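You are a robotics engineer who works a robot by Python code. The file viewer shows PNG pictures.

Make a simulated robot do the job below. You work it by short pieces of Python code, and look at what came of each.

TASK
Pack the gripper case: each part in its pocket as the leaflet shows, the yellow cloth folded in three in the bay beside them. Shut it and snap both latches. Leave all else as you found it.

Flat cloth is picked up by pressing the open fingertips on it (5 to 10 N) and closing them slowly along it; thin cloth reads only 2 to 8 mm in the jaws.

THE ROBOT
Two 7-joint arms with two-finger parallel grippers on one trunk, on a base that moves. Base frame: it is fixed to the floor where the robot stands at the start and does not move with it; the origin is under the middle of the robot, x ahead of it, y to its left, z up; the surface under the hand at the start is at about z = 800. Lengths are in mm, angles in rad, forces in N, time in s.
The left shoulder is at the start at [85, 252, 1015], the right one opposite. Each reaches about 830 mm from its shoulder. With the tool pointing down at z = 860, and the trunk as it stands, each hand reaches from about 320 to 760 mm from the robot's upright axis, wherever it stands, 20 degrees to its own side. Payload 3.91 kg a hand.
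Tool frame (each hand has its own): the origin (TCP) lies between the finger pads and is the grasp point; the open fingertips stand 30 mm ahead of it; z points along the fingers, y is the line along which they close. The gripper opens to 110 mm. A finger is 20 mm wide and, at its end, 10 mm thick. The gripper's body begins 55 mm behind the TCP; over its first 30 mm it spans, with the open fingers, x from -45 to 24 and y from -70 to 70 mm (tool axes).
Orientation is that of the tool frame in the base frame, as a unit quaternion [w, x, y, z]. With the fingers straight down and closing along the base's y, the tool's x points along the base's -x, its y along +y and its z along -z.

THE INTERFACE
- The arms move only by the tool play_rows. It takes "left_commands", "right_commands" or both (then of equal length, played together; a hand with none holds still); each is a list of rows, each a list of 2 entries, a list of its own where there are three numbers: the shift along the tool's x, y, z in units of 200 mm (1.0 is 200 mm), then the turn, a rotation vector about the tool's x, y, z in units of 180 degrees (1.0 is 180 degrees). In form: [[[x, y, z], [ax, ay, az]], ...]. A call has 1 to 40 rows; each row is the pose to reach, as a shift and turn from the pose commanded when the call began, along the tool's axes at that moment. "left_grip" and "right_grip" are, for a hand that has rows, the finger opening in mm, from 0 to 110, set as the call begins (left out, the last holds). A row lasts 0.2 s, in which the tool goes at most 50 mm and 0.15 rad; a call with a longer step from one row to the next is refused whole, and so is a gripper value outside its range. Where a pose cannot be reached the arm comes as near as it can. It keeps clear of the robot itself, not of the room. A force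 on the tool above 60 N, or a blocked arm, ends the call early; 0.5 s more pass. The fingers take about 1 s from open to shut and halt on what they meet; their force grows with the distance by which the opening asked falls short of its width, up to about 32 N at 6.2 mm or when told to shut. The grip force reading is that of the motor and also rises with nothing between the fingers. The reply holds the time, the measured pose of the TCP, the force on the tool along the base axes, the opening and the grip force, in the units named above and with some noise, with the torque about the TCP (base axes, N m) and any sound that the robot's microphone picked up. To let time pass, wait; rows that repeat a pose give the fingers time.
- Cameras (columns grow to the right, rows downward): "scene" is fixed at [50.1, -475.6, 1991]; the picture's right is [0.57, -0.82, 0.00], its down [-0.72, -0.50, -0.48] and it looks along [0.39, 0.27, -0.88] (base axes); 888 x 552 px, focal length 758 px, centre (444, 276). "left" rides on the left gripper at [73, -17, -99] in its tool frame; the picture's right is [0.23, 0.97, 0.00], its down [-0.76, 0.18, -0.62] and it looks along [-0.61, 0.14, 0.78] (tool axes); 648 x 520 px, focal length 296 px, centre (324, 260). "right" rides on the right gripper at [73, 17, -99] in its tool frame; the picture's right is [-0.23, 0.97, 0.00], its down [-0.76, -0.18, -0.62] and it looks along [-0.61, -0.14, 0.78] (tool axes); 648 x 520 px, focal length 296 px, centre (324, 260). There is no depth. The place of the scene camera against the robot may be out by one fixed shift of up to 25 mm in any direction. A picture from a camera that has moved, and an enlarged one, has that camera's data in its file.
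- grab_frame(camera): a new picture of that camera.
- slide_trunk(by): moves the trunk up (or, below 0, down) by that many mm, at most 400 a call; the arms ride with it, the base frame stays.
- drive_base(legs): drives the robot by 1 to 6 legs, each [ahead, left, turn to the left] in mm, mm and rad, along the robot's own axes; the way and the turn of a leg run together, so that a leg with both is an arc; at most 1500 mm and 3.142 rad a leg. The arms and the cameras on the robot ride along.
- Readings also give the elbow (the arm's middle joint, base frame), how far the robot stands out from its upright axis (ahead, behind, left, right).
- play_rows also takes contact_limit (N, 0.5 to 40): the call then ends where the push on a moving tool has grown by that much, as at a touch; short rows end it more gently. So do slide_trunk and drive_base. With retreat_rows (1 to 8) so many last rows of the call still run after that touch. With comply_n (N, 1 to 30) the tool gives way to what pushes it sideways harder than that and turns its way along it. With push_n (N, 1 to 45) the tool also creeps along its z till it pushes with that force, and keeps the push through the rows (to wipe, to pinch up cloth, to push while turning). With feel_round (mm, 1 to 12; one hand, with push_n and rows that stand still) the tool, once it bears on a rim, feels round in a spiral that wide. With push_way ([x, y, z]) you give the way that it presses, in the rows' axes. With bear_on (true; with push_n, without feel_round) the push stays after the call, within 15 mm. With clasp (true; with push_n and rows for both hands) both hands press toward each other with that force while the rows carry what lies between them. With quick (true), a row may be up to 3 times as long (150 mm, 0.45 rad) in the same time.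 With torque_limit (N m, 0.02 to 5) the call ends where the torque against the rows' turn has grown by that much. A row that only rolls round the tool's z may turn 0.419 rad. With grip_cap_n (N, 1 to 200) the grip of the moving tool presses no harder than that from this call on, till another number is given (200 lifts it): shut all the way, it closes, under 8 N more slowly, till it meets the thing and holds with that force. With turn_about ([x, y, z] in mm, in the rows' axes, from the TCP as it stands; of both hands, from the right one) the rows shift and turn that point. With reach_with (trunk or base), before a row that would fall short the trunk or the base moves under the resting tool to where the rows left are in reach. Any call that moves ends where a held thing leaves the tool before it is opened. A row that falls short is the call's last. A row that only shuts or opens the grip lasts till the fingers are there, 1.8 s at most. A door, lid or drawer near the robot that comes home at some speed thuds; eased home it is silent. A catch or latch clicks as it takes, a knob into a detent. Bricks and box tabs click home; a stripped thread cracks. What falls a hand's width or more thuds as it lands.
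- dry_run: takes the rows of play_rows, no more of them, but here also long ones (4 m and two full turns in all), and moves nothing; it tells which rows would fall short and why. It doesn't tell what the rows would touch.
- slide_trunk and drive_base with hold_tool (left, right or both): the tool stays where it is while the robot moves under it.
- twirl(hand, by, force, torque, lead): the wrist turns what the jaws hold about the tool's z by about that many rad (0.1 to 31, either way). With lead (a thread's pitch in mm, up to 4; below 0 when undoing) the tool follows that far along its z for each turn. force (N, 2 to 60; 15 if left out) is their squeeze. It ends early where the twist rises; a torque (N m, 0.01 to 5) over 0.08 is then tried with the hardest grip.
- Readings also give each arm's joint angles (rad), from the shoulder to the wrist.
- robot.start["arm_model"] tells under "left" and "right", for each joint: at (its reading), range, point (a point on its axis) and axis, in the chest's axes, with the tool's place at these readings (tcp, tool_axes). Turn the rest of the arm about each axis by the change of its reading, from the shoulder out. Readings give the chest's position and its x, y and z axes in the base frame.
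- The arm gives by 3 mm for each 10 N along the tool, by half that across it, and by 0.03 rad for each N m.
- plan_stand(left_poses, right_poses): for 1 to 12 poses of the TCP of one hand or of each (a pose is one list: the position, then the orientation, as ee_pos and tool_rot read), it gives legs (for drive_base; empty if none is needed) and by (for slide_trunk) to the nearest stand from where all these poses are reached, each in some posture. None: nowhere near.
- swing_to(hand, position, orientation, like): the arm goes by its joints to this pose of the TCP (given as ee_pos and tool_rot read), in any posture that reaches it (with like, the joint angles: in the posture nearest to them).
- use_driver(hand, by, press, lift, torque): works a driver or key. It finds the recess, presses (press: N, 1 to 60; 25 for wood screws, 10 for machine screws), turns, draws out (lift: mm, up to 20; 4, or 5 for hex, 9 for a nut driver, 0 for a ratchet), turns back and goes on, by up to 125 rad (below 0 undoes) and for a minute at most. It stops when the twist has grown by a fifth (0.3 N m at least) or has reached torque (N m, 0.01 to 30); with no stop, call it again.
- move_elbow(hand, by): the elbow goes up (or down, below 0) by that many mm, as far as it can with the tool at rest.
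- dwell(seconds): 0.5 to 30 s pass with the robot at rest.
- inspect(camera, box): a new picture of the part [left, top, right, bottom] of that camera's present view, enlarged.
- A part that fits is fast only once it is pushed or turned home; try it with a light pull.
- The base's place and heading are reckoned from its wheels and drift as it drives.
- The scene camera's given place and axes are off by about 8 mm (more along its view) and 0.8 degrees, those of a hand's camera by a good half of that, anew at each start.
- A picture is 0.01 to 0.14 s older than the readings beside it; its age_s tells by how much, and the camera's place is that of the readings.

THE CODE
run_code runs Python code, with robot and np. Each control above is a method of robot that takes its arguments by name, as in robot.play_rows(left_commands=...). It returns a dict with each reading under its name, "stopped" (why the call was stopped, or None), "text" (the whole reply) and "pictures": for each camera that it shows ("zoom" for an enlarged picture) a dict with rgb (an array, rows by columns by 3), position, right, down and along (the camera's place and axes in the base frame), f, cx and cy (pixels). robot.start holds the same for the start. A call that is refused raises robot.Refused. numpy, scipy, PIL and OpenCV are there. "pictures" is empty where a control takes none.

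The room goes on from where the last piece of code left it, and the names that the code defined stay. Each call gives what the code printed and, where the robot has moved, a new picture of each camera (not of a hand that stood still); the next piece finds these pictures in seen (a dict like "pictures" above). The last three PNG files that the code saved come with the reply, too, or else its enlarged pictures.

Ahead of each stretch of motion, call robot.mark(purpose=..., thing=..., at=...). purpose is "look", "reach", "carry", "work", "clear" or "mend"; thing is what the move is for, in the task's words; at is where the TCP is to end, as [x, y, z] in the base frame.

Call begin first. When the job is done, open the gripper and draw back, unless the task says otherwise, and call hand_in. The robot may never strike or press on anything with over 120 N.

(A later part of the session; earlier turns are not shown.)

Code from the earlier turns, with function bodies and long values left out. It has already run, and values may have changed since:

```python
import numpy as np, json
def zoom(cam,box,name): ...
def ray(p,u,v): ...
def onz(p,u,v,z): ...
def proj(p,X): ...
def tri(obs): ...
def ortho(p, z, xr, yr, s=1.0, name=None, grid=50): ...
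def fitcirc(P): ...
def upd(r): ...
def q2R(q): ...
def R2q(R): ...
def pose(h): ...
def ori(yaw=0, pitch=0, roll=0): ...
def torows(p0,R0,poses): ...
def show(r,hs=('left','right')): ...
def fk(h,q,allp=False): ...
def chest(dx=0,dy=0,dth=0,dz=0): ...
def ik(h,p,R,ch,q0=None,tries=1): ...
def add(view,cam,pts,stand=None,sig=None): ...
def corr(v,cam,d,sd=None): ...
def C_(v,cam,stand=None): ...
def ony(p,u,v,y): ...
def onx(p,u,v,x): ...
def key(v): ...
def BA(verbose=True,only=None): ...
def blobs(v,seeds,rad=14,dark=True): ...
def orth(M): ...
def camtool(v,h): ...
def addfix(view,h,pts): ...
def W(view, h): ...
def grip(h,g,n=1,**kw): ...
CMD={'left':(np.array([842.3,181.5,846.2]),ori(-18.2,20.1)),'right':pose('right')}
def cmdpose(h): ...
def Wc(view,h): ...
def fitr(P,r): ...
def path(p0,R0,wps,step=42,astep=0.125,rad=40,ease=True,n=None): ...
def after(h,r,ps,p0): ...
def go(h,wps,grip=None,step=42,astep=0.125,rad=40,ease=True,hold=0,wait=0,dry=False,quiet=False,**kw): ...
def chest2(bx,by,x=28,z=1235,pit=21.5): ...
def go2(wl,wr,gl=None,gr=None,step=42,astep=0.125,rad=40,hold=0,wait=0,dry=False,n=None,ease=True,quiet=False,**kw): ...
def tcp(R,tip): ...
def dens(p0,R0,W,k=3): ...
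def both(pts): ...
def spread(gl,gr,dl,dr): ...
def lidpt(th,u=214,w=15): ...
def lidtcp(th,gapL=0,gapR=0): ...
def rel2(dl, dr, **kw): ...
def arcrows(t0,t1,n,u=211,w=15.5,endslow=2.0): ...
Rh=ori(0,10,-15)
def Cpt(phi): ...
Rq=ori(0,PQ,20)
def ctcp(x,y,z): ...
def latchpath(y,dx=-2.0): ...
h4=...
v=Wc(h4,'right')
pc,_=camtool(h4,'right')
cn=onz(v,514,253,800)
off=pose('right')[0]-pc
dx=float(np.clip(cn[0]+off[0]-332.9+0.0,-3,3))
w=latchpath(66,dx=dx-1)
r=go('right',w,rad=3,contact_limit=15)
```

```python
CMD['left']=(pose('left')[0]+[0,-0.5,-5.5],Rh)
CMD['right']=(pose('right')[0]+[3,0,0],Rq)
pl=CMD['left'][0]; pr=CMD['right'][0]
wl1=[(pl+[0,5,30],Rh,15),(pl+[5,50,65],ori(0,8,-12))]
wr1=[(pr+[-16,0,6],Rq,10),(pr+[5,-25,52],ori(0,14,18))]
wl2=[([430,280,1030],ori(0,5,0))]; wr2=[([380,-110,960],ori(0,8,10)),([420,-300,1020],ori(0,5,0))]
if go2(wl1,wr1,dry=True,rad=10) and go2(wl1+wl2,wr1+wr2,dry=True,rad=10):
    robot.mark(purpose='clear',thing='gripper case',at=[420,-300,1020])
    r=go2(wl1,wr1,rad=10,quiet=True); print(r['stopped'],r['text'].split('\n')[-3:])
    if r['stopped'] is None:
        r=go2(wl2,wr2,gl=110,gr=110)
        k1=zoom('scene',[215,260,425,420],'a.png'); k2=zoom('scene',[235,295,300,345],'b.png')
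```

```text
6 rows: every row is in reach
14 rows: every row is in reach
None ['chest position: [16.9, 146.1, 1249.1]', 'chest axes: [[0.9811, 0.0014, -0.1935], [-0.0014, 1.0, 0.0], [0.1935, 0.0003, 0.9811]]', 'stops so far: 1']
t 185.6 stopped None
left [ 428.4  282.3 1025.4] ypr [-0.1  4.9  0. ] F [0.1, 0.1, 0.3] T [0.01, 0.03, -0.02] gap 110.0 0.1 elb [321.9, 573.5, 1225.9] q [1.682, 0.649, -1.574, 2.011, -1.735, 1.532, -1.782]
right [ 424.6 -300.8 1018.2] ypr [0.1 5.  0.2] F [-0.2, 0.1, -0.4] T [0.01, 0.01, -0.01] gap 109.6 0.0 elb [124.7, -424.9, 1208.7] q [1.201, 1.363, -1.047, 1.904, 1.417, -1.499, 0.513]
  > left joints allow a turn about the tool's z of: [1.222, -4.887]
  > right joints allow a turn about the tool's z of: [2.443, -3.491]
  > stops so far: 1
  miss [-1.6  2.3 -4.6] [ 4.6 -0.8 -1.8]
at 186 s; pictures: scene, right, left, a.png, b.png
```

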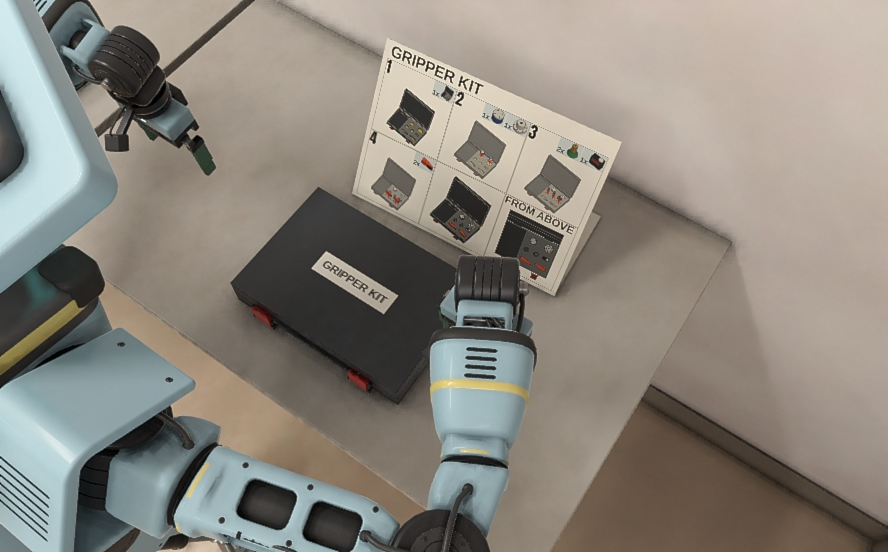

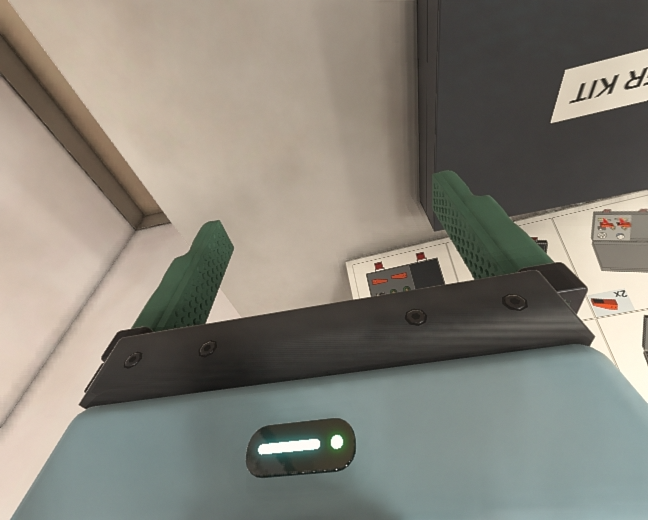

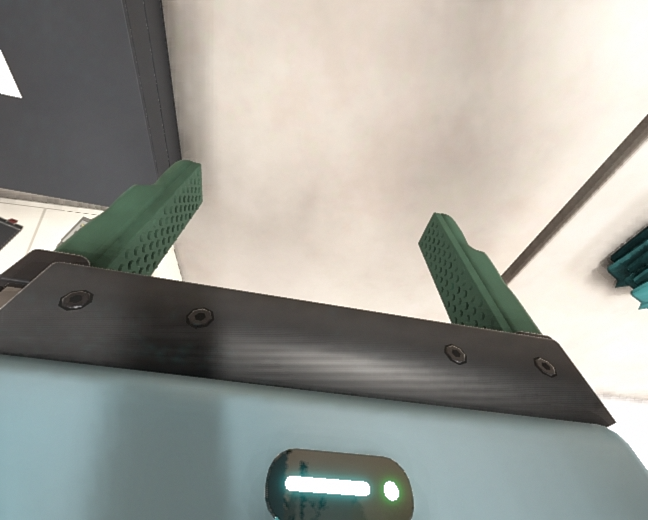

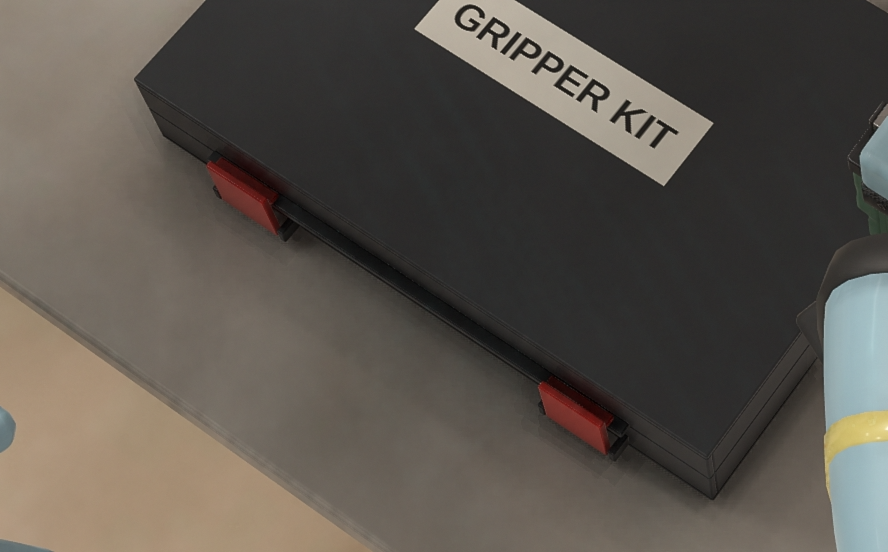

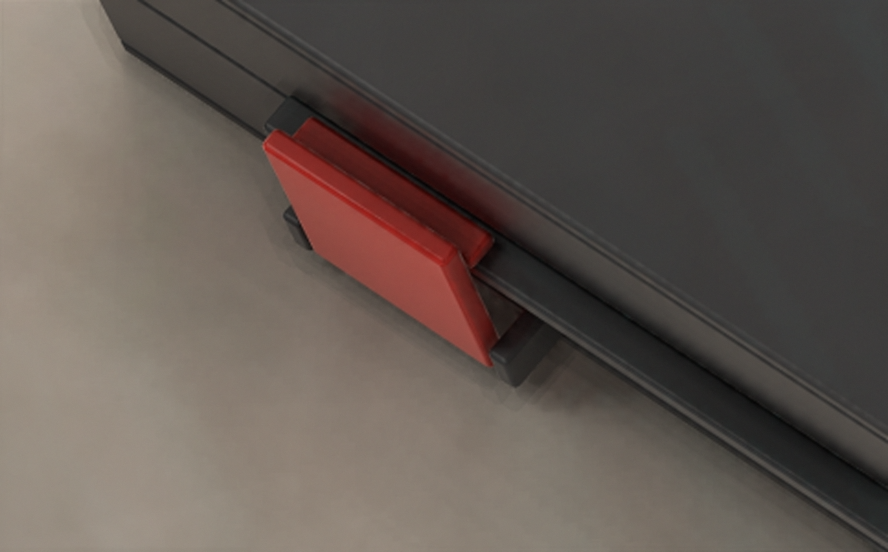

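Request:
hand_in()

```text
Handed in.
```

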